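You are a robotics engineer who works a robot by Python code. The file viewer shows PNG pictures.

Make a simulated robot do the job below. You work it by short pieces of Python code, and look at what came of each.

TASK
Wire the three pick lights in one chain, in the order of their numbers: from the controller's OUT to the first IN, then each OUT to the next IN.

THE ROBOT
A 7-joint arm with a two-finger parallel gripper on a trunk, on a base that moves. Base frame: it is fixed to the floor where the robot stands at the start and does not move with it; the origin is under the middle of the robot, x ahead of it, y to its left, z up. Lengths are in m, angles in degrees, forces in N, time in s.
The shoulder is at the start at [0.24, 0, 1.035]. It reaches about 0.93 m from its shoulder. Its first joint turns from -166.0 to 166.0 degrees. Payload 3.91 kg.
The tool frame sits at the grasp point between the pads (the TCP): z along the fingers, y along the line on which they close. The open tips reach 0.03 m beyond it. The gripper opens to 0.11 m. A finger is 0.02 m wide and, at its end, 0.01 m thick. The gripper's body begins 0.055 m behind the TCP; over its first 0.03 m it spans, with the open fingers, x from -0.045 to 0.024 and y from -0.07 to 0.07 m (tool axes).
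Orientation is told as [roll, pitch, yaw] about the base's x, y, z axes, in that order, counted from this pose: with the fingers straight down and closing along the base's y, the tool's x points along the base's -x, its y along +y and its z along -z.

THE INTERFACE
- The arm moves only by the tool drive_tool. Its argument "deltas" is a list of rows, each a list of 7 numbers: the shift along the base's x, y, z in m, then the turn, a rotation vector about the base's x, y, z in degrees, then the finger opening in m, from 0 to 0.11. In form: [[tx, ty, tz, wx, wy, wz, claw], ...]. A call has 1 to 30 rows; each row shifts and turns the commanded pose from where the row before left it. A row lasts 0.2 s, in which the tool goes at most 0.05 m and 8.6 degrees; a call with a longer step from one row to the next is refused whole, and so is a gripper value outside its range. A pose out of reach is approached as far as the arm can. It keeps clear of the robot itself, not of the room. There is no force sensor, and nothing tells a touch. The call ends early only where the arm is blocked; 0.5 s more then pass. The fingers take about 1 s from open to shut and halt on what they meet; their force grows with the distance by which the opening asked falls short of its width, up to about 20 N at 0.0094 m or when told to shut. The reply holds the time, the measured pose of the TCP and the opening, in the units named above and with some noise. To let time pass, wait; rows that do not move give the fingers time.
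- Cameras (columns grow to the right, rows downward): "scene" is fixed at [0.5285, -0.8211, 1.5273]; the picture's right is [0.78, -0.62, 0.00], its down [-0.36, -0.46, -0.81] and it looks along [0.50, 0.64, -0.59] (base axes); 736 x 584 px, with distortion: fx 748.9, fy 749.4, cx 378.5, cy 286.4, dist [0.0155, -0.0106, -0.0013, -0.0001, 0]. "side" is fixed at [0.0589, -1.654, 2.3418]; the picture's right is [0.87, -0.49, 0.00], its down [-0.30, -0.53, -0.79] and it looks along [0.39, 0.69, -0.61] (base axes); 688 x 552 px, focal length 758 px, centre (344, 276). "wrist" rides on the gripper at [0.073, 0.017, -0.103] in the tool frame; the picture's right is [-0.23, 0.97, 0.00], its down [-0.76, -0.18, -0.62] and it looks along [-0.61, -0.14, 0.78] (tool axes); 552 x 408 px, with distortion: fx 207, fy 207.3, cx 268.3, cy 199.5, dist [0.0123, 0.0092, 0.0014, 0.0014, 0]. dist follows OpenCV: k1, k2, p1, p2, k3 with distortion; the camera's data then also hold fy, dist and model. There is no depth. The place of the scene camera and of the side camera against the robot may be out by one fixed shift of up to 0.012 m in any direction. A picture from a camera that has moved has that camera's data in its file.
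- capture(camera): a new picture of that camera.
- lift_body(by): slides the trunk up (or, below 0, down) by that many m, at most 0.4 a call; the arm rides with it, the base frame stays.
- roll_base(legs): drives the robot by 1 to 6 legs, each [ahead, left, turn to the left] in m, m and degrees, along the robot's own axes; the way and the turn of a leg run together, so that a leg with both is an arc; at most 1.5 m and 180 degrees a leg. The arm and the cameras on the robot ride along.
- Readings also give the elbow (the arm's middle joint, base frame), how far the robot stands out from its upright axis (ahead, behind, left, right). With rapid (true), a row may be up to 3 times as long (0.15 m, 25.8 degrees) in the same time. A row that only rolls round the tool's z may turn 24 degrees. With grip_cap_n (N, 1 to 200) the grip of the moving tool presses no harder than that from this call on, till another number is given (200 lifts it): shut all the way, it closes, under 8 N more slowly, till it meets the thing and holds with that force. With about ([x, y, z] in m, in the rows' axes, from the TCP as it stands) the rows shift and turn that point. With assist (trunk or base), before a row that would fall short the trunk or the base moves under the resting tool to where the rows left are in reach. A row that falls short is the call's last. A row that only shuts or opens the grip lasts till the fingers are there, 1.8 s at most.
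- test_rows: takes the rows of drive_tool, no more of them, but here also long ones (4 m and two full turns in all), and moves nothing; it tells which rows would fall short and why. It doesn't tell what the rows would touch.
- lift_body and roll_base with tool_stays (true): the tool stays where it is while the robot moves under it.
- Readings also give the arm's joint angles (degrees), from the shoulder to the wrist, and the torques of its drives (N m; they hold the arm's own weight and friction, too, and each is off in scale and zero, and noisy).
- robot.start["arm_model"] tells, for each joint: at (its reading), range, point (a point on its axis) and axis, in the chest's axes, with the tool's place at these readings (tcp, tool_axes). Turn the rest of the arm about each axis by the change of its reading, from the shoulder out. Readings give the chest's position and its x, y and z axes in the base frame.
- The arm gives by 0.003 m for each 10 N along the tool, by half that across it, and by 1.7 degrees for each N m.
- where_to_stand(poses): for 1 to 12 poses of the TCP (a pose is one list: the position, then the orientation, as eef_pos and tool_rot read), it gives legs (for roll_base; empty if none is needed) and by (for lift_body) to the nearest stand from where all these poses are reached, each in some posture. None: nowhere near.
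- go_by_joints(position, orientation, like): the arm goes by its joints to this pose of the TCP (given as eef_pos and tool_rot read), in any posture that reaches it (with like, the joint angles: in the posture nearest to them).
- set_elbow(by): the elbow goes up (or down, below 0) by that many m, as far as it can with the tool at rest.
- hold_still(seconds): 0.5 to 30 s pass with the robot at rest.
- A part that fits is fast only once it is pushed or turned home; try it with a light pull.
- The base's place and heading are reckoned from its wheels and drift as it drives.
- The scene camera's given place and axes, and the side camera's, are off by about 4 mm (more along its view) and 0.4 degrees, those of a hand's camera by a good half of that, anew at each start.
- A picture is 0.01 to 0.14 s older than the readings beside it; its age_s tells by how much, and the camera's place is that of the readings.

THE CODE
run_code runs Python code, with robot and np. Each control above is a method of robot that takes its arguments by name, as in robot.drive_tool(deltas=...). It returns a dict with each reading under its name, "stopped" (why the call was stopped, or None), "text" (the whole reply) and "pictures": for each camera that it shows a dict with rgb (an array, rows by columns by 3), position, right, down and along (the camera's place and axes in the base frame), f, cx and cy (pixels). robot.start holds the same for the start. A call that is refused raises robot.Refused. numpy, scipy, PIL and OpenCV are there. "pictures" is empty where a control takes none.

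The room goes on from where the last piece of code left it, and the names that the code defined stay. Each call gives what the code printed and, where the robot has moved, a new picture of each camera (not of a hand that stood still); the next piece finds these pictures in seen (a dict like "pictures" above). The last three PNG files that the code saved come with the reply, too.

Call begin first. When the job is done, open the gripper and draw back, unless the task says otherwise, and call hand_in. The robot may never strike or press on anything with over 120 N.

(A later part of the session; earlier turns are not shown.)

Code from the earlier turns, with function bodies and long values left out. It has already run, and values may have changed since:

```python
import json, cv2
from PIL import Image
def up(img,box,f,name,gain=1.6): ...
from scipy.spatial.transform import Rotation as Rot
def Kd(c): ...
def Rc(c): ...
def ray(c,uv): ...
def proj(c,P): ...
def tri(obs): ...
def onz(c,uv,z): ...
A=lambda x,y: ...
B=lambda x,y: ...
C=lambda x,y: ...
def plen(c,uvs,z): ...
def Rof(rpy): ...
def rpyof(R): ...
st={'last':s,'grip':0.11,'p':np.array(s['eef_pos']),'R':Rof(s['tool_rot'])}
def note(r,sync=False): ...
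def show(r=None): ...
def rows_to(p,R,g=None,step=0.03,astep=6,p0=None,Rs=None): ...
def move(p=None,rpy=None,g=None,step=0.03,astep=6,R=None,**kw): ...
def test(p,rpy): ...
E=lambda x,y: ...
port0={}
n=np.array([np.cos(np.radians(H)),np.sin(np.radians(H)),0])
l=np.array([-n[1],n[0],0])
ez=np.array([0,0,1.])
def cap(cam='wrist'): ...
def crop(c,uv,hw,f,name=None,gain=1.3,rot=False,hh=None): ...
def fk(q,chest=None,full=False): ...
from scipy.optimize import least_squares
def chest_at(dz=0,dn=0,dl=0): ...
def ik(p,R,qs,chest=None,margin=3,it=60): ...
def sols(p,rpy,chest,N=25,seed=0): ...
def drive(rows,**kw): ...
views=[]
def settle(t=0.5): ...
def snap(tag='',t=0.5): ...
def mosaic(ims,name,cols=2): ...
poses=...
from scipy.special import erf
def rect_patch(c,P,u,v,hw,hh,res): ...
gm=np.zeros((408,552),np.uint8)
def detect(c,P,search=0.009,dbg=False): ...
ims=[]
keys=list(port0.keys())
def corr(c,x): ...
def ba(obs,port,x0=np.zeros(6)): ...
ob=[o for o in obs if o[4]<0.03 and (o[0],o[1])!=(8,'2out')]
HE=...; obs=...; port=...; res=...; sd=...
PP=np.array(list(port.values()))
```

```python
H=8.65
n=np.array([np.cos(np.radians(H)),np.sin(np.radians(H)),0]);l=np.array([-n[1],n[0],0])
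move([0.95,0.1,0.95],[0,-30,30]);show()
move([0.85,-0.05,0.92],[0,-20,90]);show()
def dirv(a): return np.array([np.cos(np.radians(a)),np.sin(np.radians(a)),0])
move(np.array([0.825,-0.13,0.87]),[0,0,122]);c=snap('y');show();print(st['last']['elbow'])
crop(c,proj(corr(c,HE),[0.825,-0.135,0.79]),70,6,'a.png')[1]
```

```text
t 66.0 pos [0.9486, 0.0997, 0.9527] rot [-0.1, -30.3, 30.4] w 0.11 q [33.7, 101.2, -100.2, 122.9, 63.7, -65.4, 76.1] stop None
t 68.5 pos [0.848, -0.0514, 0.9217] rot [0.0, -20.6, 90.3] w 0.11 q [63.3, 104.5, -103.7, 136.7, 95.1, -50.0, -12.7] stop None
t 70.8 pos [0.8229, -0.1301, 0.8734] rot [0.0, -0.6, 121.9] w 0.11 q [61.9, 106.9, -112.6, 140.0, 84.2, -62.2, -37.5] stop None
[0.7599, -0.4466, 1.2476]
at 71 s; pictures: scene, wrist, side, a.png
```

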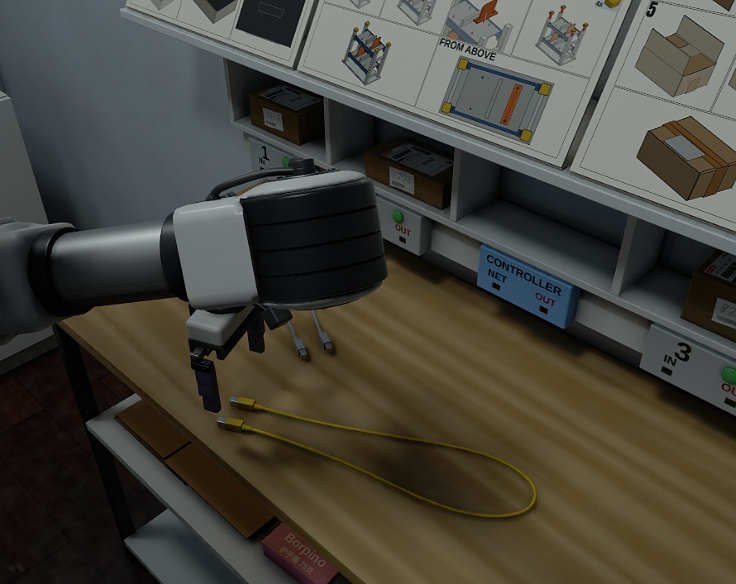

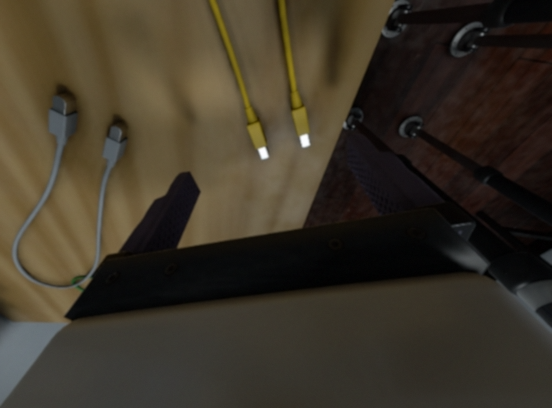

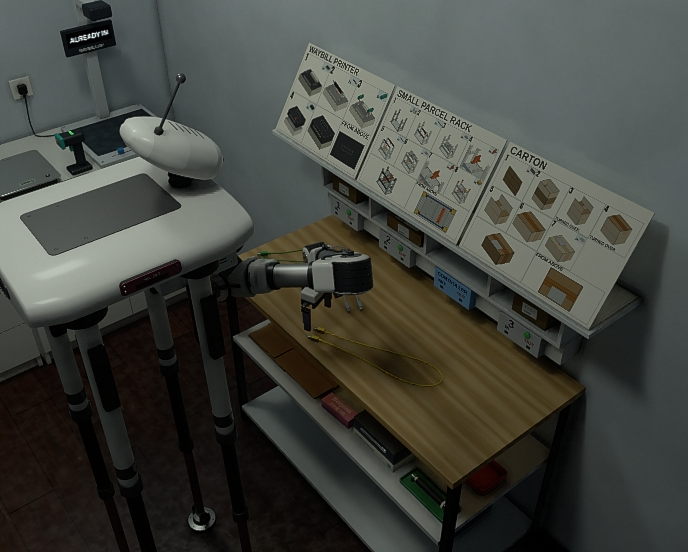

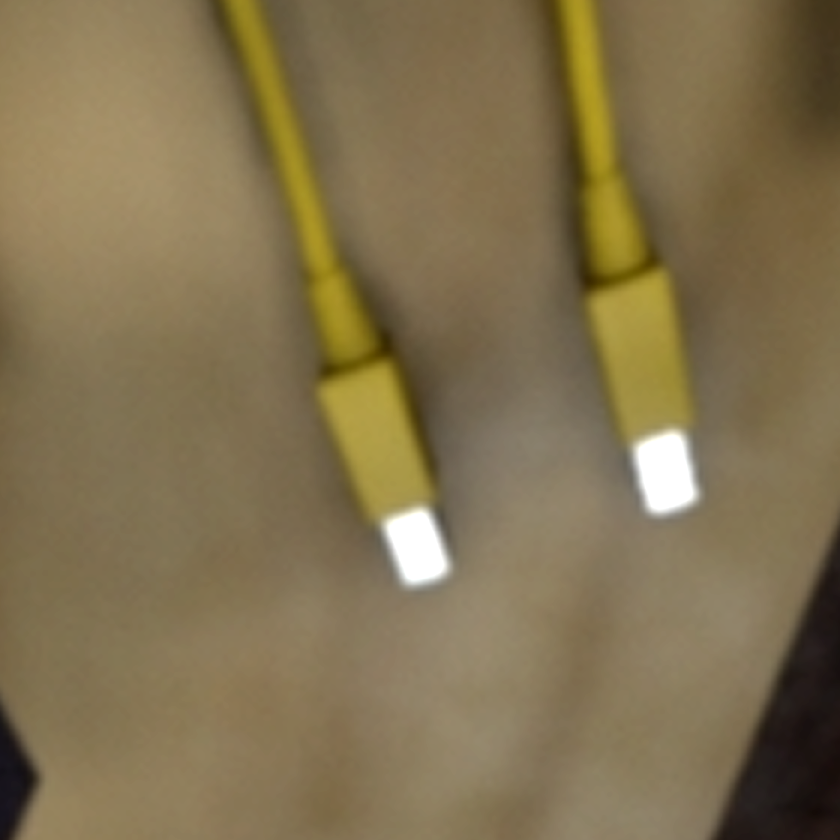

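```python
cc=corr(c,HE)
U=lambda x,y,b:(b[0]+(x+.5)/b[2]-.5,b[1]+(y+.5)/b[2]-.5)
b=crop(c,proj(corr(c,HE),[0.825,-0.135,0.79]),70,6)[1]
for nm,u in [('y1 tip',(428,582)),('y1 base',(405,512)),('y1 rear',(357,369)),('y2 tip',(674,511)),('y2 base',(657,436)),('y2 rear',(627,280))]:
    print(nm,onz(cc,U(*u,b),0.798))
Y1=onz(cc,U(405,512,b),0.795);Y2=onz(cc,U(657,436,b),0.795)
Ym=(Y1+Y2)/2
move(np.r_[Ym[:2],0.85]+0.04*dirv(122),[0,-30,122]);c1=snap('y');show()
move(np.r_[Y2[:2],0.87]+0.04*dirv(70),[0,-30,70])
move(np.r_[Y2[:2],0.845]+0.045*dirv(32),[0,-35,32]);c2=snap('y');show()
b1=crop(c1,proj(corr(c1,HE),Ym),80,6,'a.png')[1];b2=crop(c2,proj(corr(c2,HE),Y2+0.01*dirv(32)-0.01*dirv(122)),80,6,'b.png')[1];print(b1,b2)
```

```text
y1 tip [ 0.8169 -0.1146  0.798 ]
y1 base [ 0.8238 -0.1245  0.798 ]
y1 rear [ 0.8364 -0.1425  0.798 ]
y2 tip [ 0.7858 -0.1374  0.798 ]
y2 base [ 0.793  -0.1471  0.798 ]
y2 rear [ 0.8057 -0.165   0.798 ]
t 72.6 pos [0.7849, -0.1005, 0.8517] rot [0.1, -30.4, 121.9] w 0.11 q [74.2, 91.8, -114.6, 135.4, 101.7, -54.7, -63.4] stop None
STOPPED/SHORT None 0.00321139342866749 4.830213903621717 time_s: 74.6
eef_pos: [0.8037, -0.1072, 0.868]
tool_rot: [0.4, -30.4, 74.6]
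gripper_width: 0.11
joint angles: [84.3, 92.9, -115.5, 146.5, 71.8, -43.5, -2.9]
joint torques: [0.87, 11.83, 6.26, 2.98, 0.1, 0.32, -0.09]
elbow: [0.6406, -0.5246, 1.1605]
out of reach, approached as far as the arm can: row 9 (row 9: joint 4 at its end (1 is at the shoulder); short by 0.002 m and 5.0 degrees)
joints allow a turn about the tool's z of: [190.0, -210.0]
trunk travel left (down, up): [-0.668, 0.014]
robot x, y, heading: [0.2907, -0.2182, 8.1]
stands out: [0.594, 0.34, 0.34, 0.423]
chest position: [0.4263, -0.1971, 1.1546]
chest axes: [[0.9895, 0.1449, 0.0001], [-0.1449, 0.9895, 0.0001], [-0.0001, -0.0001, 1.0]]
Traceback (most recent call last):
  File "code22", line 10, in <module>
    move(np.r_[Y2[:2],0.87]+0.04*dirv(70),[0,-30,70])
    ~~~~^^^^^^^^^^^^^^^^^^^^^^^^^^^^^^^^^^^^^^^^^^^^^
  File "code4", line 34, in move
    return drive(rows_to(p,R,g,step,astep),**kw)
  File "code13", line 14, in drive
    print('STOPPED/SHORT',r['stopped'],dev,ad,r['text']);note(r,True);raise RuntimeError('short')
                                                                      ^^^^^^^^^^^^^^^^^^^^^^^^^^^
RuntimeError: short
at 75 s; pictures: scene, wrist, side
```

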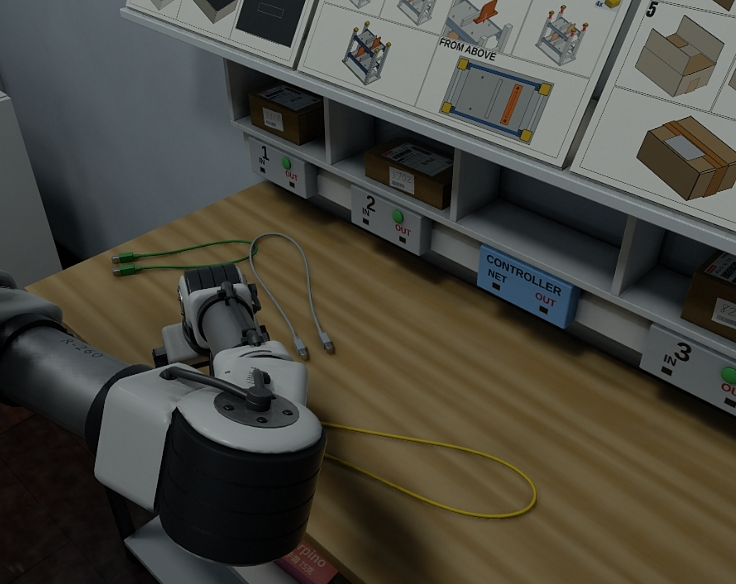

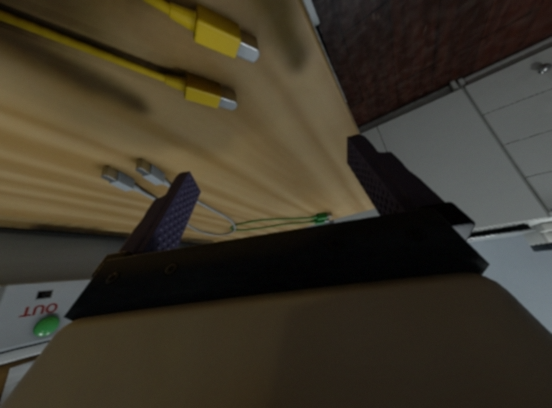

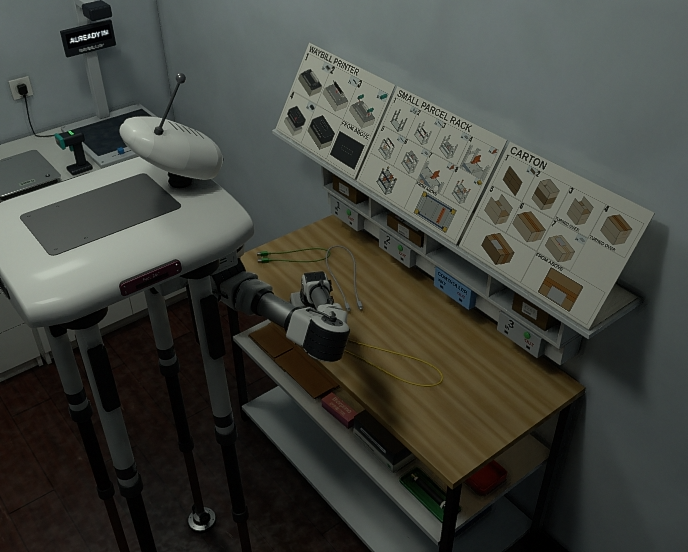

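```python
c2=snap('y');show()
b1=crop(c1,proj(corr(c1,HE),Ym),80,6,'a.png',hh=70)[1];b2=crop(c2,(210,60),70,8,'b.png',hh=60)[1];print(b1,b2)
```

```text
t 75.1 pos [0.8037, -0.1071, 0.8679] rot [0.2, -30.1, 74.8] w 0.11 q [84.2, 93.0, -115.5, 146.5, 71.8, -43.5, -3.1] stop None
(151, -8, 6) (140, 0, 8)
at 75 s; pictures: scene, wrist, side, a.png, b.png
```

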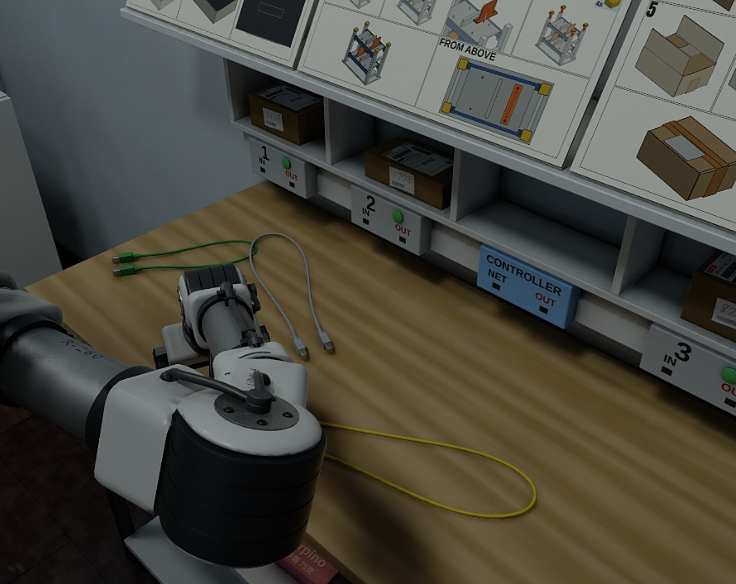

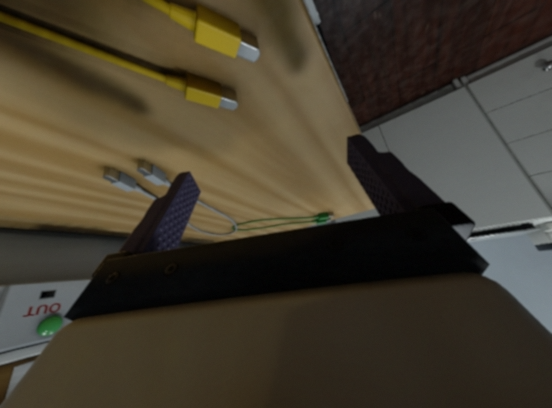

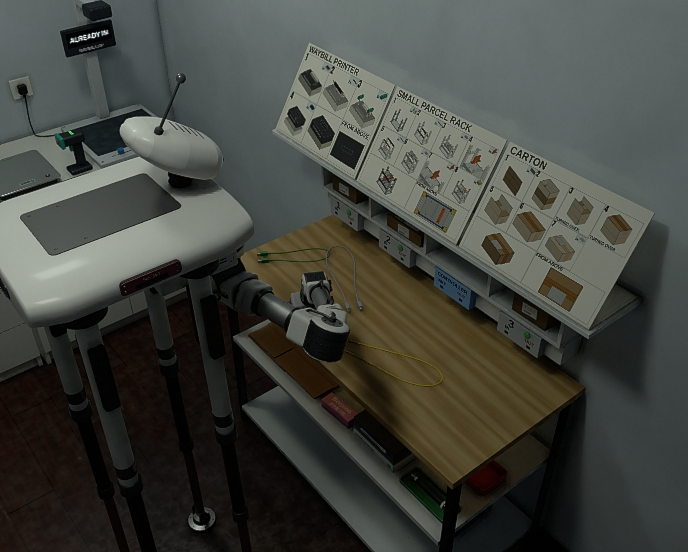

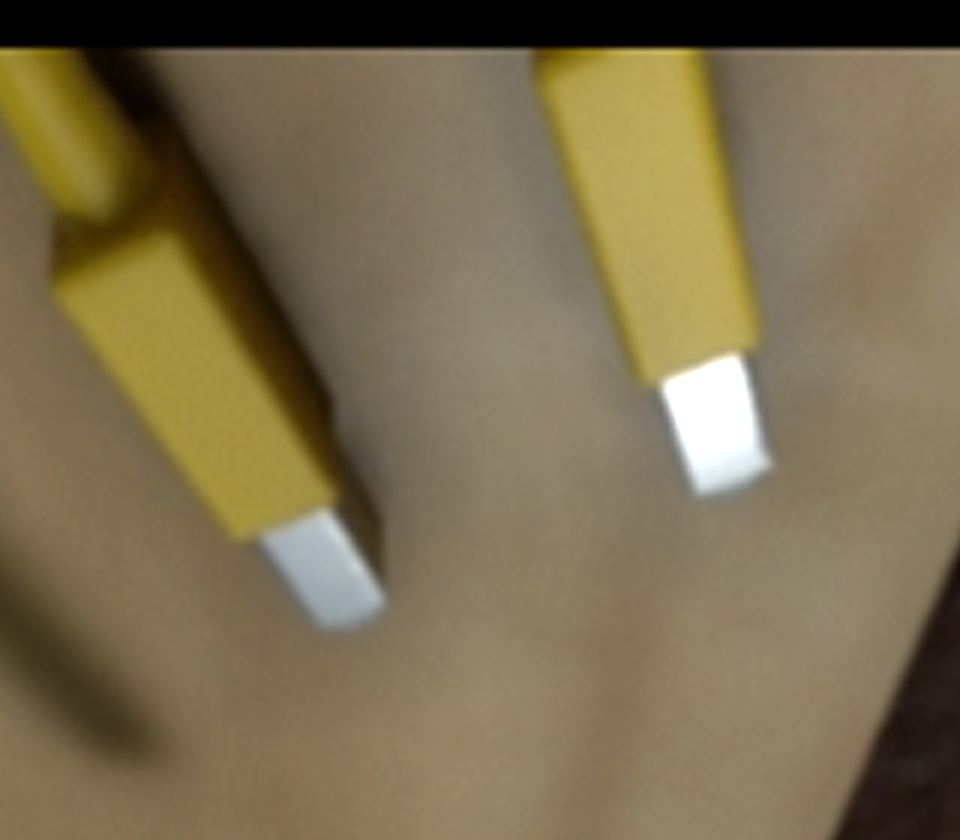

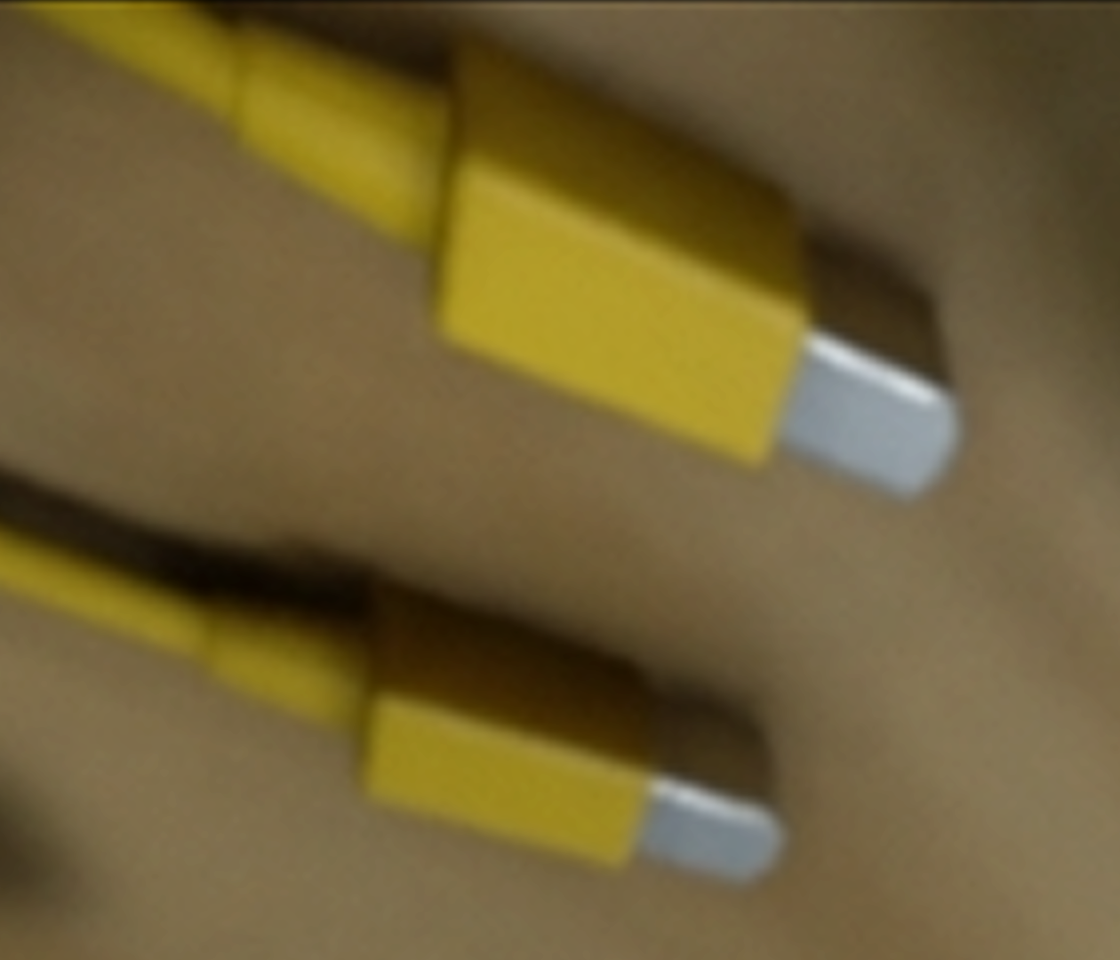

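```python
c0=views[-3];k0,k1,k2=[corr(x,HE) for x in (c0,c1,c2)]
T={'y1 rR':[(k0,U(320,383,b)),(k1,U(55,292,b1)),(k2,U(366,795,b2))],
'y1 rL':[(k0,U(392,355,b)),(k1,U(172,232,b1)),(k2,U(378,695,b2))],
'y1 fR':[(k0,U(372,522,b)),(k1,U(235,542,b1)),(k2,U(622,868,b2))],
'y1 fL':[(k0,U(437,500,b)),(k1,U(335,500,b1)),(k2,U(650,768,b2))],
'y1 rLb':[(k1,U(165,120,b1)),(k2,U(375,580,b2))],
'y1 fLb':[(k1,U(333,400,b1)),(k2,U(640,660,b2))],
'y1 tipL':[(k1,U(386,603,b1)),(k2,U(775,812,b2))],
'y1 tipR':[(k1,U(318,628,b1)),(k2,U(750,885,b2))],
'y1 tipLb':[(k1,U(382,520,b1)),(k2,U(765,722,b2))],
'y2 rR':[(k0,U(587,293,b)),(k1,U(543,88,b1)),(k2,U(440,330,b2))],
'y2 rL':[(k0,U(665,267,b)),(k2,U(465,160,b2))],
'y2 fR':[(k0,U(624,445,b)),(k1,U(642,388,b1)),(k2,U(762,465,b2))],
'y2 fL':[(k0,U(692,425,b)),(k1,U(760,343,b1)),(k2,U(808,315,b2))]}
TP={}
for k,v in T.items():
    P,e=tri(v);TP[k]=P;print(k,P,np.array([P@dirv(125),P@dirv(215),P[2]])*1e3,e)
```

```text
y1 rR [ 0.8401 -0.1361  0.7957] [-593.2849 -610.1016  795.7152] [2.6, 0.3, 3.4]
y1 rL [ 0.8317 -0.143   0.7964] [-594.2017 -599.2233  796.3955] [2.8, 0.6, 4.2]
y1 fR [ 0.8271 -0.1183  0.7957] [-571.2876 -609.6218  795.6787] [2.2, 0.2, 3.0]
y1 fL [ 0.8187 -0.1245  0.7948] [-571.5679 -599.2486  794.7654] [2.2, 0.6, 2.7]
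y1 rLb [ 0.8329 -0.1406  0.7807] [-592.8839 -601.6351  780.6613] [2.3, 1.5]
y1 fLb [ 0.8189 -0.123   0.7806] [-570.3923 -600.2474  780.6316] [1.2, 0.9]
y1 tipL [ 0.8128 -0.1116  0.7921] [-557.6231 -601.811   792.1076] [1.0, 0.8]
y1 tipR [ 0.8191 -0.107   0.7929] [-557.4886 -609.6081  792.9158] [1.7, 1.4]
y1 tipLb [ 0.813  -0.1118  0.7806] [-557.884  -601.8187  780.6318] [1.1, 0.9]
y2 rR [ 0.8085 -0.1592  0.7956] [-594.1915 -570.9591  795.6107] [3.0, 1.6, 4.4]
y2 rL [ 0.8004 -0.1656  0.7956] [-594.7283 -560.6159  795.6221] [2.9, 5.7]
y2 fR [ 0.7953 -0.1415  0.7954] [-572.1165 -570.2993  795.3995] [2.4, 0.4, 4.3]
y2 fL [ 0.787  -0.1476  0.7951] [-572.3122 -560.0354  795.1058] [2.2, 0.6, 4.2]
at 75 s; pictures: none, as the robot has not moved
```

```python
G1=onz(k2,(141,166),0.788);G2=onz(k2,(108,172),0.788);print(G1,G2)
print(onz(k0,(118,130),0.788),onz(k0,(64,100),0.788))
Gm=(onz(k0,(118,130),0.788)+onz(k0,(64,100),0.788))/2
move(np.r_[Gm[:2],0.87],[0,-33,72])
move(np.r_[Gm[:2],0.835]+0.03*dirv(72),[0,-36,72]);c3=snap('gr');show()
b3=crop(c3,proj(corr(c3,HE),Gm),80,7,'a.png',hh=60)[1]
move(np.r_[Gm[:2],0.85]+0.03*dirv(30),[0,-36,30])
move(np.r_[Gm[:2],0.84]+0.02*dirv(-10)+0.02*dirv(80),[0,-36,-10]);c4=snap('gr');show()
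b4=crop(c4,proj(corr(c4,HE),Gm+0.015*dirv(72)),80,7,'b.png',hh=60)[1];print(b3,b4)
```

```text
[ 0.9468 -0.0929  0.788 ] [ 0.982  -0.1049  0.788 ]
[ 0.9479 -0.0944  0.788 ] [ 0.985  -0.1069  0.788 ]
t 78.1 pos [0.9742, -0.0728, 0.8355] rot [-0.2, -35.8, 72.3] w 0.11 q [67.2, 83.3, -110.5, 116.2, 84.8, -40.2, -17.3] stop None
t 82.2 pos [0.9894, -0.0842, 0.84] rot [0.2, -35.8, -10.0] w 0.11 q [59.2, 61.4, -102.2, 124.9, 24.2, -92.7, 82.1] stop None
(157, 34, 7) (158, 46, 7)
at 82 s; pictures: scene, wrist, side, a.png, b.png
```

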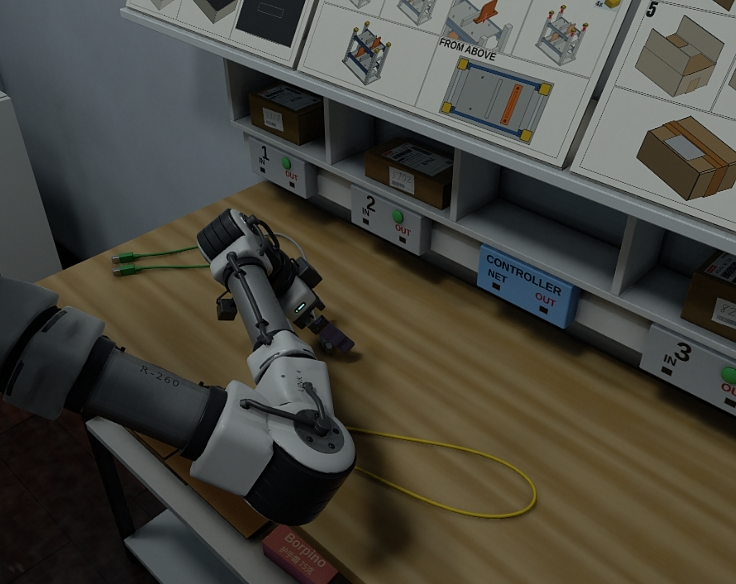

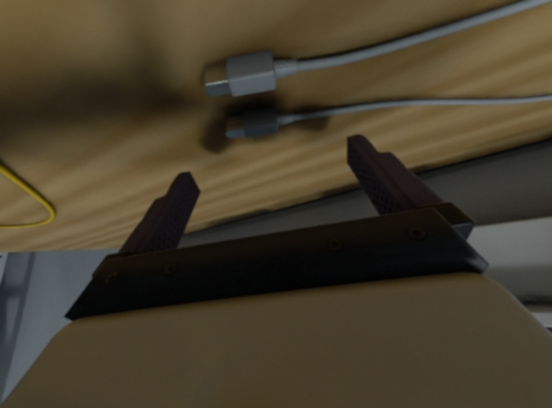

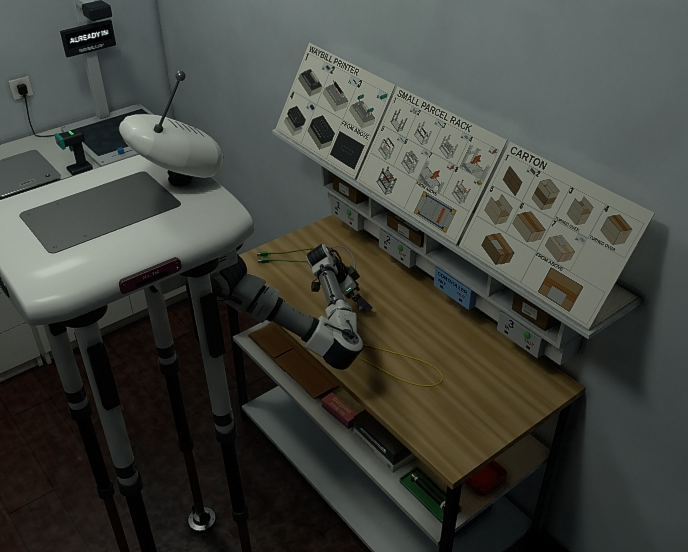

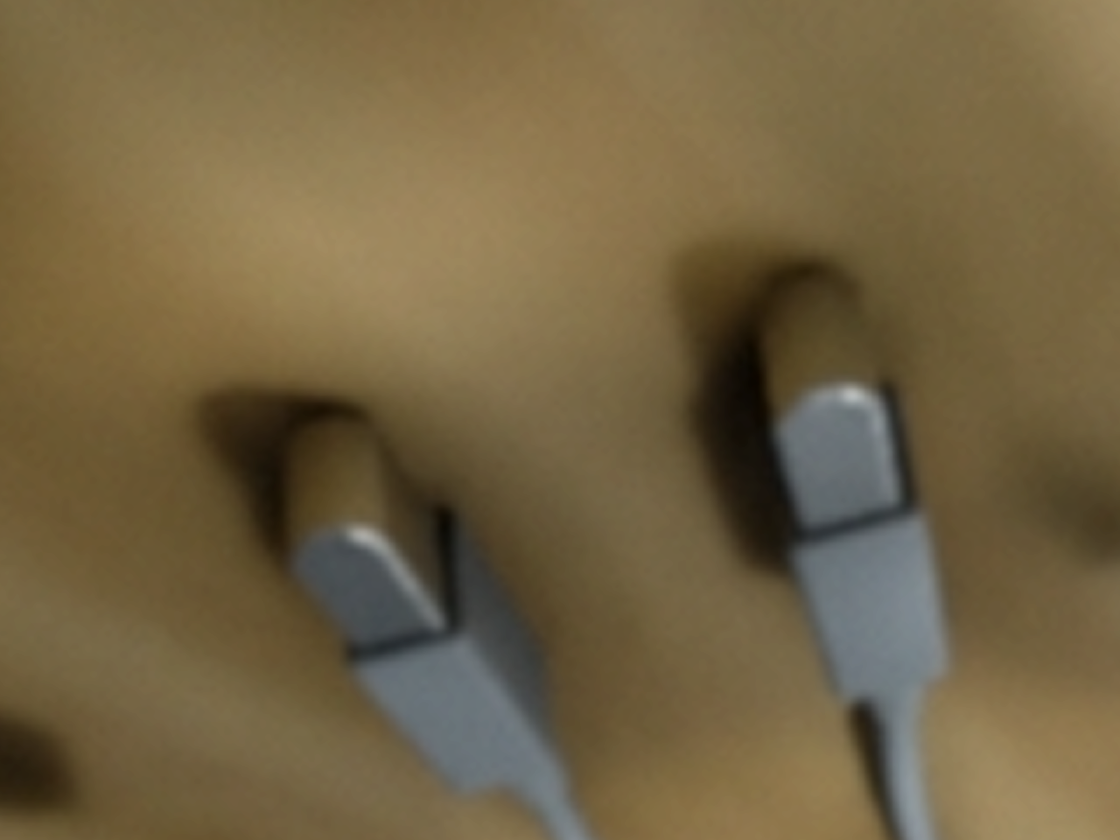

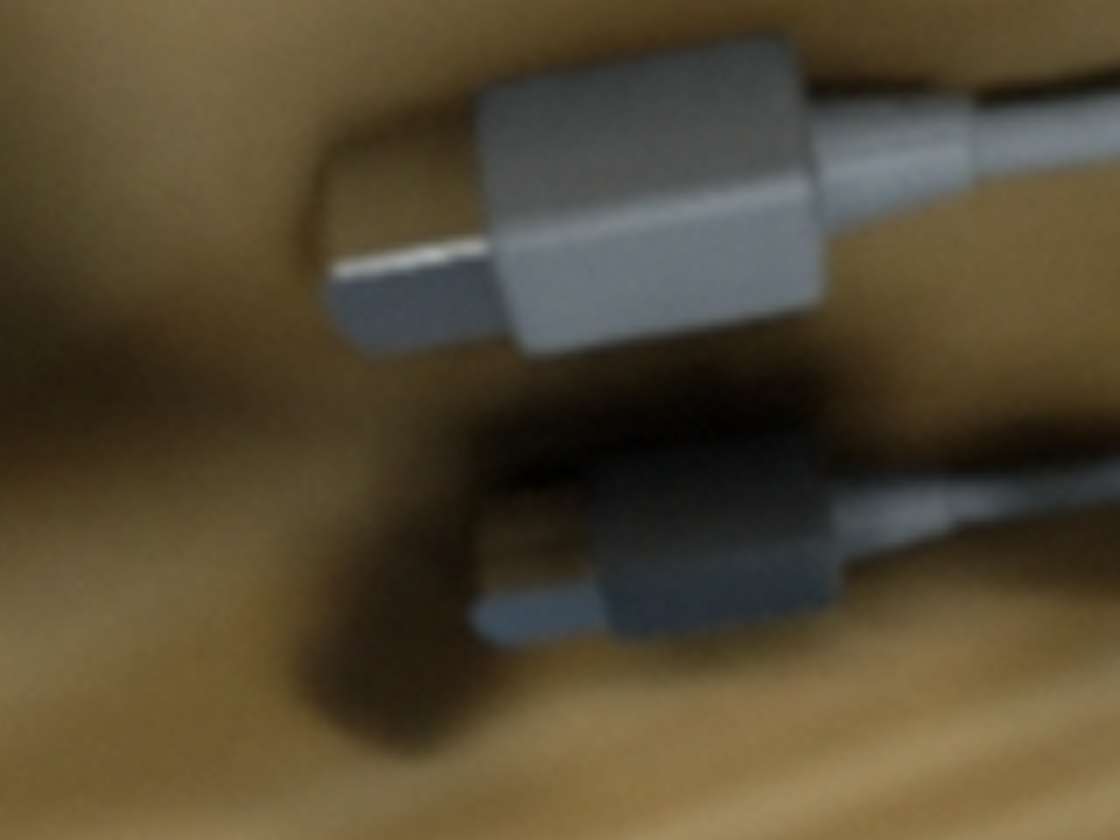

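```python
for c in views:
    R=Rof(c['rpy']);print(R.T@(c['position']-c['eef'])*1e3,Rot.from_matrix(R.T@Rc(c).T).as_rotvec(degrees=True),c['age_s'])
CT=np.mean([Rof(c['rpy']).T@(c['position']-c['eef']) for c in views],axis=0)
CR=Rot.from_matrix([Rof(c['rpy']).T@Rc(c).T for c in views]).mean().as_matrix()
def toolcam(c,x):
    d=dict(c);d['position']=CT;d['right'],d['down'],d['along']=CR.T;return corr(d,x)
def draw(im,b,c,P,col=(255,0,0),closed=True):
    uv=np.atleast_2d(proj(c,P));q=((uv-np.array(b[:2])+.5)*b[2]-.5)
    cv2.polylines(im,[np.round(q*16).astype(np.int32)],closed,col,1,cv2.LINE_AA,4)
c=views[-5]
ims=[]
for sg in (-1,1):
    tc=toolcam(c,HE);t0=toolcam(c,np.zeros(6))
    im,bb=crop(c,proj(tc,[0,sg*0.058,0.02]),35,10,gain=2.0)
    for cam,col in ((tc,(255,0,0)),(t0,(0,255,0))):
        draw(im,bb,cam,[[-0.01,sg*0.055,0.0],[-0.01,sg*0.055,0.03],[0.01,sg*0.055,0.03],[0.01,sg*0.055,0.0],[0.01,sg*0.065,0.0],[0.01,sg*0.065,0.03],[0.01,sg*0.055,0.03]],col,False)
    ims.append(im)
mosaic(ims,'a.png')
```

```text
[  73.3909   17.9431 -100.245 ] [-27.3146 -34.4133  98.7125] 0.111
[  75.534    18.2706 -101.1242] [-27.3471 -34.7116  98.7261] 0.107
[  73.0431   17.1422 -102.4807] [-27.3596 -34.6101  98.7887] 0.101
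[  71.892    16.3886 -103.5749] [-27.3233 -34.5203  98.7265] 0.096
[  73.2482   17.2223 -102.637 ] [-27.3945 -34.4743  98.8409] 0.124
[  72.2073   15.4369 -103.434 ] [-27.3226 -34.6099  98.7728] 0.117
[  74.2237   16.6124 -102.9716] [-27.3303 -34.554   98.862 ] 0.114
[  72.1761   17.631  -102.4359] [-27.3819 -34.5549  98.7938] 0.126
[  74.0816   16.3315 -102.2726] [-27.2863 -34.5386  98.8586] 0.104
[  72.7594   14.9394 -103.72  ] [-27.3967 -34.4759  98.7603] 0.098
[  74.0744   17.4134 -102.5981] [-27.4228 -34.5075  98.7043] 0.11
[  71.6354   17.8877 -102.5191] [-27.413  -34.6284  98.7262] 0.11
[  72.6283   15.6843 -103.6892] [-27.4321 -34.4214  98.7825] 0.107
[  72.8326   17.9492 -103.8465] [-27.4793 -34.3404  98.8221] 0.103
[  73.8028   17.5432 -102.9567] [-27.3669 -34.8489  98.7275] 0.099
[  72.4532   16.6552 -100.2642] [-27.3328 -34.5252  98.735 ] 0.115
[  72.3174   16.4832 -101.993 ] [-27.4794 -34.4988  98.7225] 0.094
[  72.9502   17.4131 -102.5639] [-27.6216 -34.5248  98.8185] 0.121
[  73.085    17.0447 -101.842 ] [-27.3222 -34.4576  98.8604] 0.097
[  74.6924   16.5042 -103.1308] [-27.2494 -34.5594  98.7292] 0.12
at 82 s; pictures: a.png
```

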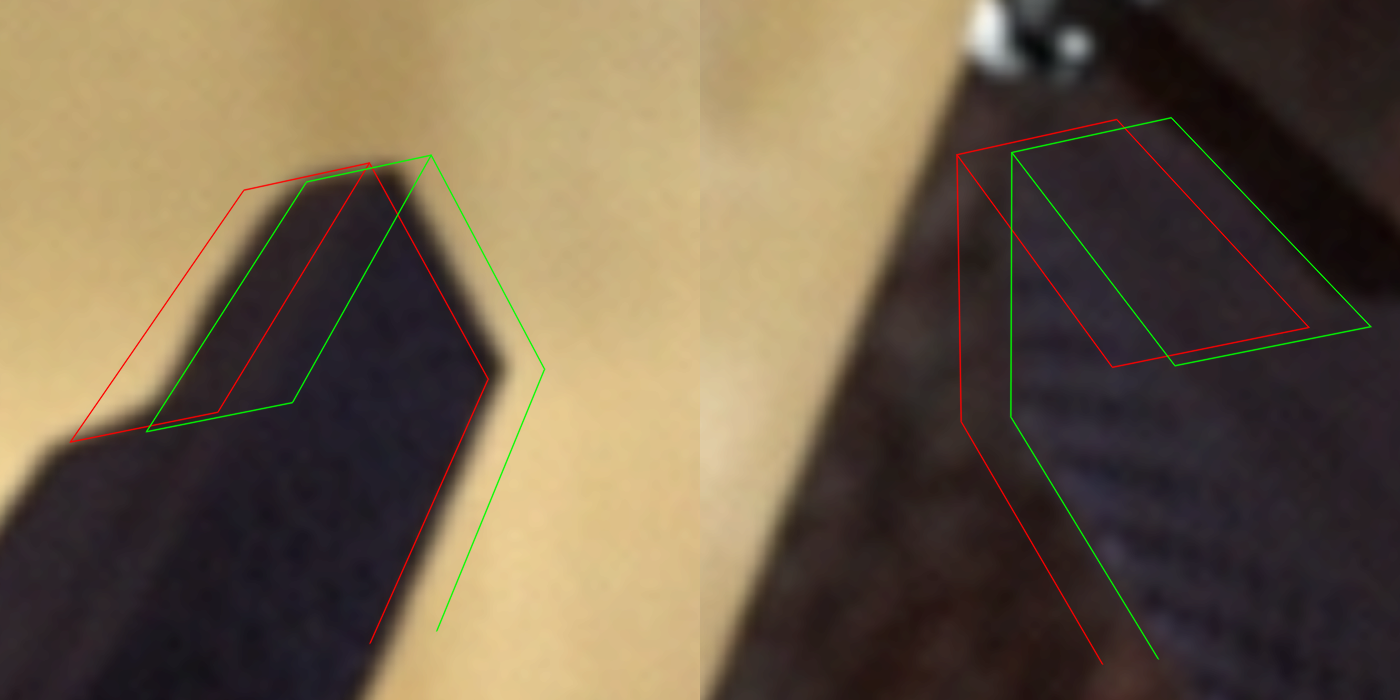

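```python
CT=np.array([0.073,0.017,-0.103])
def corr_cam(c,x): 
    R=Rc(c);u,_,vt=np.linalg.svd(R);R=u@vt
    d=dict(c);d['position']=np.array(c['position'])+R.T@x[:3]
    R2=Rot.from_rotvec(x[3:6]).as_matrix().T@R
    d['right'],d['down'],d['along']=R2;return d
def toolcam(c,x):
    d=dict(c);d['position']=CT;d['right'],d['down'],d['along']=CR.T;return corr_cam(d,x)
def mk(mode):
    def f(c,x):
        d=dict(c);R=Rof(c['rpy'])
        if mode>=1: d['position']=c['eef']+R@CT
        if mode==2: d['right'],d['down'],d['along']=(R@CR).T
        if mode==3:
            p,R=fk(c['q'],(np.array(c['chest']),np.array(st['last']['chest axes']).T));d['position']=p+R@CT;d['right'],d['down'],d['along']=(R@CR).T
        return corr_cam(d,x)
    return f
for mode in (0,1,2,3):
    corr=mk(mode)
    he,po,res,sd=ba(obs,port,HE)
    print(mode,he[:3]*1e3,np.degrees(he[3:]),'rms',res.std(axis=0))
    kk=[corr(x,he) for x in (c0,c1,c2)];mp={id(k0):kk[0],id(k1):kk[1],id(k2):kk[2]}
    print([tri([(mp[id(a)],u) for a,u in T[k]])[1] for k in ('y1 rR','y1 fL','y2 fR')])
```

```text
0 [3.6867 0.2962 1.4635] [0.3636 0.0902 0.106 ] rms [0.4868 0.9674]
[[2.6, 0.3, 3.4], [2.2, 0.6, 2.7], [2.4, 0.4, 4.3]]
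1 [2.0181 0.6835 1.1617] [-0.1419  0.1798  0.0744] rms [0.6133 0.5137]
[[0.6, 1.5, 1.7], [0.3, 1.0, 1.0], [0.4, 1.8, 2.3]]
2 [1.6692 1.1256 1.5697] [0.0181 0.2253 0.0908] rms [0.6734 0.5257]
[[0.3, 1.0, 1.0], [0.3, 0.8, 0.3], [0.3, 1.4, 1.4]]
3 [ 0.1985  4.0744 -1.639 ] [-0.0023  0.2773  0.1092] rms [1.0446 0.7871]
[[1.8, 1.0, 2.0], [1.8, 0.7, 2.3], [1.7, 0.9, 2.1]]
at 82 s; pictures: none, as the robot has not moved
```

```python
corr=mk(2)
for it in range(2):
    HE,port,res,sd=ba(obs,port,HE)
for j,(k,P) in enumerate(port.items()): print(k,P,np.array([P@n,P@l]))
PP=np.array(list(port.values()));print(np.degrees(np.arctan(-np.polyfit(PP[:,1],PP[:,0],1)[0])))
TH=38
def Rins(roll,yaw=None,th=None):
    yaw=H if yaw is None else yaw; th=TH if th is None else th
    return Rot.from_rotvec(dirv(yaw)*np.radians(roll)).as_matrix()@Rof([0,-th,yaw])
def path(wps,qs,chest=None,N=8):
    q=np.array(qs,float);worst=0;out=[]
    for (p0,Ra),(p1,Rb) in zip(wps[:-1],wps[1:]):
        w=Rot.from_matrix(Rb@Ra.T).as_rotvec()
        for t in np.linspace(0,1,N+1)[1:]:
            q,e=ik(p0+(p1-p0)*t,Rot.from_rotvec(w*t).as_matrix()@Ra,q,chest,it=25);worst=max(worst,e)
        J=fk(q,chest,True)[2];out.append((np.round(q),round(worst,4),J[3]))
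    return out
for k in ['cout','1in','1out','2in','2out','3in']:
    for roll in (90,-90):
        p=port[k]-0.028*n
        o=path([(port['net']-0.15*n,Rins(0)),(p-0.1*n,Rins(0)),(p-0.1*n,Rins(roll)),(p,Rins(roll))],[75,95,-105,115,60,-50,50])
        print(k,roll,*o[-1])
```

```text
1in [1.1108 0.2726 0.8948] [1.1392 0.1024]
1out [1.1233 0.1941 0.8948] [1.1397 0.023 ]
2in [1.1509 0.0159 0.8948] [ 1.1402 -0.1574]
2out [ 1.1633 -0.0625  0.895 ] [ 1.1407 -0.2368]
net [ 1.19   -0.2407  0.8948] [ 1.1403 -0.4169]
cout [ 1.2026 -0.3193  0.8948] [ 1.141  -0.4965]
3in [ 1.2305 -0.4964  0.8948] [ 1.1419 -0.6758]
3out [ 1.2445 -0.5777  0.8943] [ 1.1435 -0.7583]
8.87278904981833
cout 90 [ 64.  60. -78.  48. 155. -69. -13.] 0.0002 [ 0.7332 -0.4238  0.9852]
cout -90 [  42.   92. -136.   88.    9.  -94.   45.] 0.0002 [ 0.8405 -0.3615  1.1487]
1in 90 [ 23.  46. -79.  81.  12.  -1. 123.] 0.0001 [ 0.7887 -0.2152  0.912 ]
1in -90 [ -45.   72. -144.    6.   54.  -99.   23.] 0.048 [0.7078 0.0978 1.0216]
1out 90 [ 36.  51. -91.  87.  30.   3. 112.] 0.0002 [ 0.7901 -0.2843  0.933 ]
1out -90 [ -33.   80. -144.   29.   55. -102.   34.] 0.0311 [0.7736 0.0641 1.0675]
2in 90 [  48.   83. -123.   89.   69.   34.  101.] 0.0002 [ 0.8174 -0.3877  1.0946]
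2in -90 [  -6.   94. -144.   74.   47. -107.   52.] 0.038 [ 0.8713 -0.076   1.1556]
2out 90 [ 64.  44. -81.  85. 129. -36.   5.] 0.0002 [ 0.6966 -0.3727  0.9019]
2out -90 [   5.   96. -144.   82.   41. -106.   54.] 0.0362 [ 0.8848 -0.1394  1.1686]
3in 90 [ 63.  67. -75.  29. 159. -84. -16.] 0.0777 [ 0.7451 -0.438   1.0246]
3in -90 [  58.   86. -129.   74.   -7.  -72.   41.] 0.0001 [ 0.7775 -0.4394  1.1142]
at 82 s; pictures: none, as the robot has not moved
```

```python
H=8.8
n=dirv(H);l=dirv(H+90)
kk=[corr(x,HE) for x in (c0,c1,c2)];mp={id(k0):kk[0],id(k1):kk[1],id(k2):kk[2]}
for k,v in T.items():
    P,e=tri([(mp[id(a)],u) for a,u in v]);TP[k]=P;print(k,P,np.array([P@dirv(126),P@dirv(216),P[2]])*1e3,e)
k3,k4=corr(c3,HE),corr(c4,HE)
TG={'ga fL':[(k3,U(797,548,b3)),(k4,U(528,358,b4))],'ga fR':[(k3,U(922,515,b3)),(k4,U(497,243,b4))],'ga rL':[(k3,U(842,703,b3)),(k4,U(822,300,b4))],'ga rR':[(k3,U(948,675,b3)),(k4,U(810,182,b4))],
'ga fRb':[(k3,U(893,380,b3)),(k4,U(477,95,b4))],'ga nose':[(k3,U(835,385,b3)),(k4,U(327,300,b4))],'ga noseb':[(k3,U(812,262,b3)),(k4,U(303,195,b4))]}
for k,v in TG.items():
    P,e=tri(v);TP[k]=P;print(k,P,np.array([P@dirv(-105),P@dirv(-15),P[2]])*1e3,e)
```

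```text
y1 rR [ 0.8416 -0.136   0.7985] [-604.6916 -600.923   798.46  ] [0.3, 1.0, 1.0]
y1 rL [ 0.8332 -0.143   0.7992] [-605.4438 -590.0482  799.1928] [0.6, 1.6, 1.6]
y1 fR [ 0.8287 -0.1182  0.7983] [-582.7276 -600.947   798.315 ] [0.2, 1.1, 0.7]
y1 fL [ 0.8204 -0.1244  0.7975] [-582.872  -590.567   797.4844] [0.3, 0.8, 0.3]
y1 rLb [ 0.8345 -0.1419  0.7845] [-605.2891 -591.6824  784.5443] [1.0, 0.7]
y1 fLb [ 0.8207 -0.1245  0.7844] [-583.1661 -590.7662  784.445 ] [0.2, 0.2]
y1 tipL [ 0.8148 -0.1133  0.7956] [-570.6204 -592.5705  795.6059] [0.3, 0.2]
y1 tipR [ 0.821  -0.1089  0.7965] [-570.6423 -600.2081  796.4565] [1.0, 0.8]
y1 tipLb [ 0.8149 -0.1136  0.7844] [-570.8918 -592.547   784.4293] [0.3, 0.3]
y2 rR [ 0.8102 -0.1592  0.7986] [-605.0257 -561.8979  798.6338] [0.6, 0.2, 1.1]
y2 rL [ 0.8019 -0.1656  0.7995] [-605.3375 -551.3661  799.5123] [0.7, 1.5]
y2 fR [ 0.7971 -0.1415  0.7982] [-583.0058 -561.7021  798.2345] [0.3, 1.4, 1.4]
y2 fL [ 0.7889 -0.1476  0.798 ] [-583.0678 -551.4829  798.0243] [0.2, 1.3, 1.0]
ga fL [ 0.9585 -0.0845  0.7962] [-166.4535  947.6688  796.1986] [1.2, 1.3]
ga fR [ 0.9486 -0.0813  0.796 ] [-166.9453  937.2973  796.0464] [1.4, 1.7]
ga rL [ 0.9647 -0.0626  0.7961] [-189.2255  948.076   796.1343] [0.3, 0.5]
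ga rR [ 0.9546 -0.0601  0.7963] [-188.9921  937.6303  796.2556] [0.5, 0.7]
ga fRb [ 0.9487 -0.0817  0.7825] [-166.6252  937.5554  782.5465] [1.3, 1.6]
ga nose [ 0.9491 -0.0955  0.7939] [-153.3913  941.5028  793.8591] [1.2, 1.3]
ga noseb [ 0.9488 -0.0968  0.7838] [-152.0556  941.5749  783.7941] [1.3, 1.4]
at 82 s; pictures: none, as the robot has not moved
```

```python
ZT=0.7835
BL,BW,BT=0.0223,0.0146,0.0105   # body length, wide, thin
TL,TW,TT=0.0140,0.0117,0.0080
def plug_lines(F,a,w):
    t=np.cross(w,a);L=[]
    def box(x0,x1,W,Tn):
        c=lambda x,i,j:F+a*x+w*i*W/2+t*j*Tn/2
        for x in (x0,x1): L.append([c(x,-1,-1),c(x,1,-1),c(x,1,1),c(x,-1,1),c(x,-1,-1)])
        for i in (-1,1):
            for j in (-1,1): L.append([c(x0,i,j),c(x1,i,j)])
    box(-BL,0,BW,BT)
    for i in (-1,1):
        L.append([F+w*i*TW/2+t*TT/2]+[F+w*i*TW/2+a*(TL-TT/2+TT/2*np.sin(p))+t*TT/2*np.cos(p) for p in np.linspace(0,np.pi,9)]+[F+w*i*TW/2-t*TT/2])
    return L
def draw_plug(im,b,c,F,a,w,col=(255,0,0)):
    for P in plug_lines(F,a,w): draw(im,b,c,np.array(P),col,False)
def goto(p,R,tol=0.0004,it=2,**kw):
    move(p,R=R,**kw)
    for _ in range(it):
        r=settle();e=np.array(p)-np.array(r['eef_pos'])
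        if np.linalg.norm(e)<tol: break
        move(st['p']+e,R=R)
def grasp_pose(F,yaw,h=0.002,back=0.0025):
    th=np.radians(TH);a=dirv(yaw)
    z=ZT+h+0.03*np.cos(th)+0.01*np.sin(th);d=0.03*np.sin(th)+0.01*np.cos(th)+back
    return np.r_[F[:2],z]-a*d,Rof([0,-TH,yaw])
F=np.array([0.8246,-0.1213,ZT+BW/2]);yaw=126
pg,Rg=grasp_pose(F,yaw)
move([0.98,-0.1,0.88],[0,-36,-10]);move([0.95,-0.13,0.88],[0,-36,70],g=0.03);move([0.88,-0.15,0.87],[0,-38,126])
move(pg+0.025*ez,R=Rg);c=snap('y1');show();print(pg)
k=corr(c,HE);im,b=crop(c,proj(k,F),50,9,gain=1.5);draw_plug(im,b,k,F,dirv(yaw),ez);Image.fromarray(im).save('a.png');print(b)
```

```text
t 90.1 pos [0.8413, -0.1441, 0.8406] rot [-0.2, -38.2, 126.0] w 0.0304 q [79.7, 77.7, -107.1, 119.5, 108.9, -73.8, -83.0] stop None
[ 0.8416 -0.1446  0.8153]
(213, 89, 9)
at 90 s; pictures: scene, wrist, side, a.png
```

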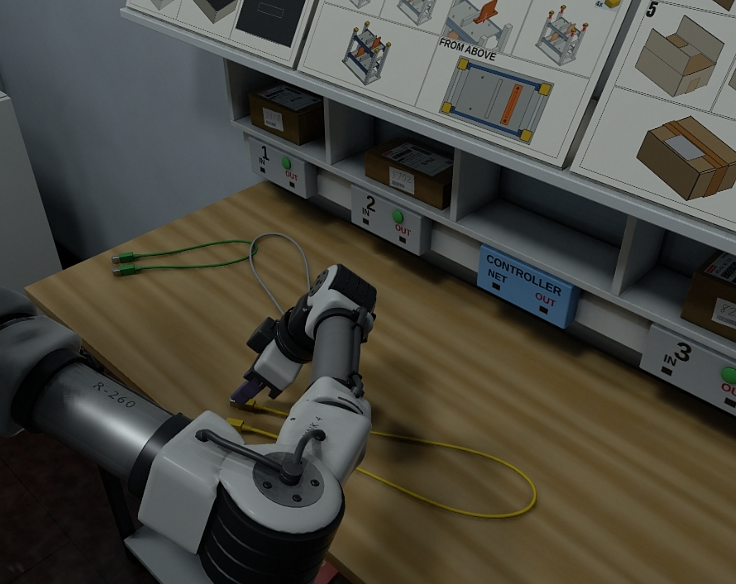

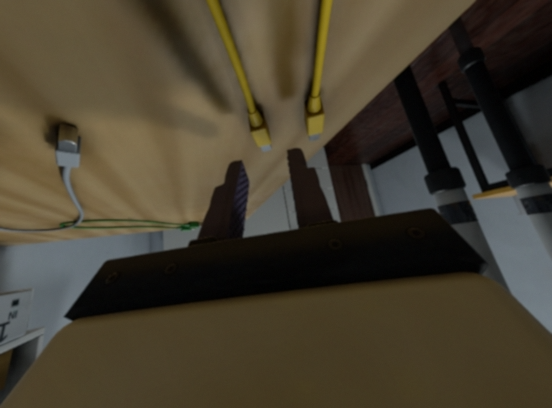

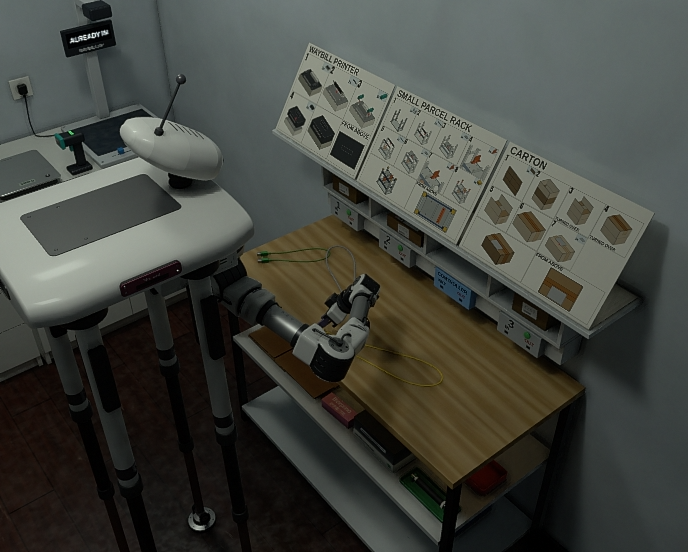

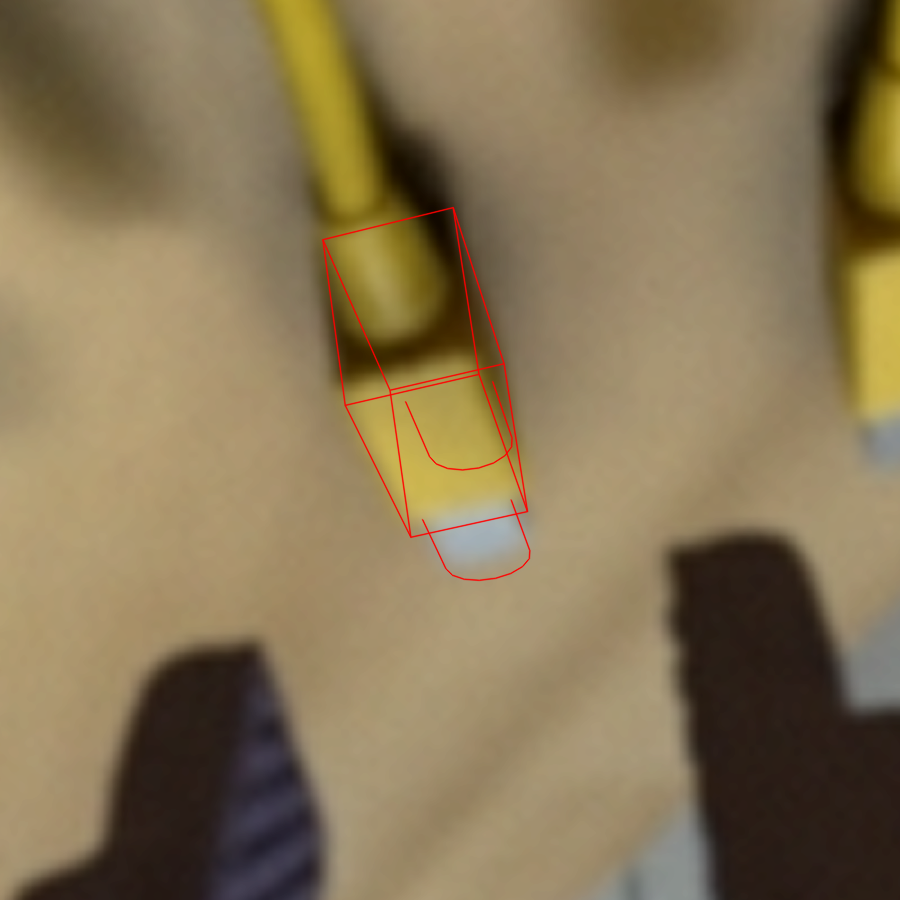

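```python
cA=c;bA=b
move(pg,R=Rg,step=0.01);c=snap('y1');show();print(c['tau'],cA['tau'])
k=corr(c,HE);im,b=crop(c,proj(k,F),40,11,gain=1.5);draw_plug(im,b,k,F,dirv(yaw),ez);Image.fromarray(im).save('a.png');print(b)
```

```text
t 91.5 pos [0.8414, -0.1438, 0.8162] rot [-0.2, -38.2, 126.0] w 0.0304 q [79.5, 75.6, -109.5, 117.7, 106.6, -72.9, -84.4] stop None
[1.03, 14.2, 7.5, 3.41, 0.81, -0.03, -0.14] [0.87, 13.75, 7.6, 2.79, 0.8, 0.0, -0.11]
(228, 127, 11)
at 91 s; pictures: scene, wrist, side, a.png
```

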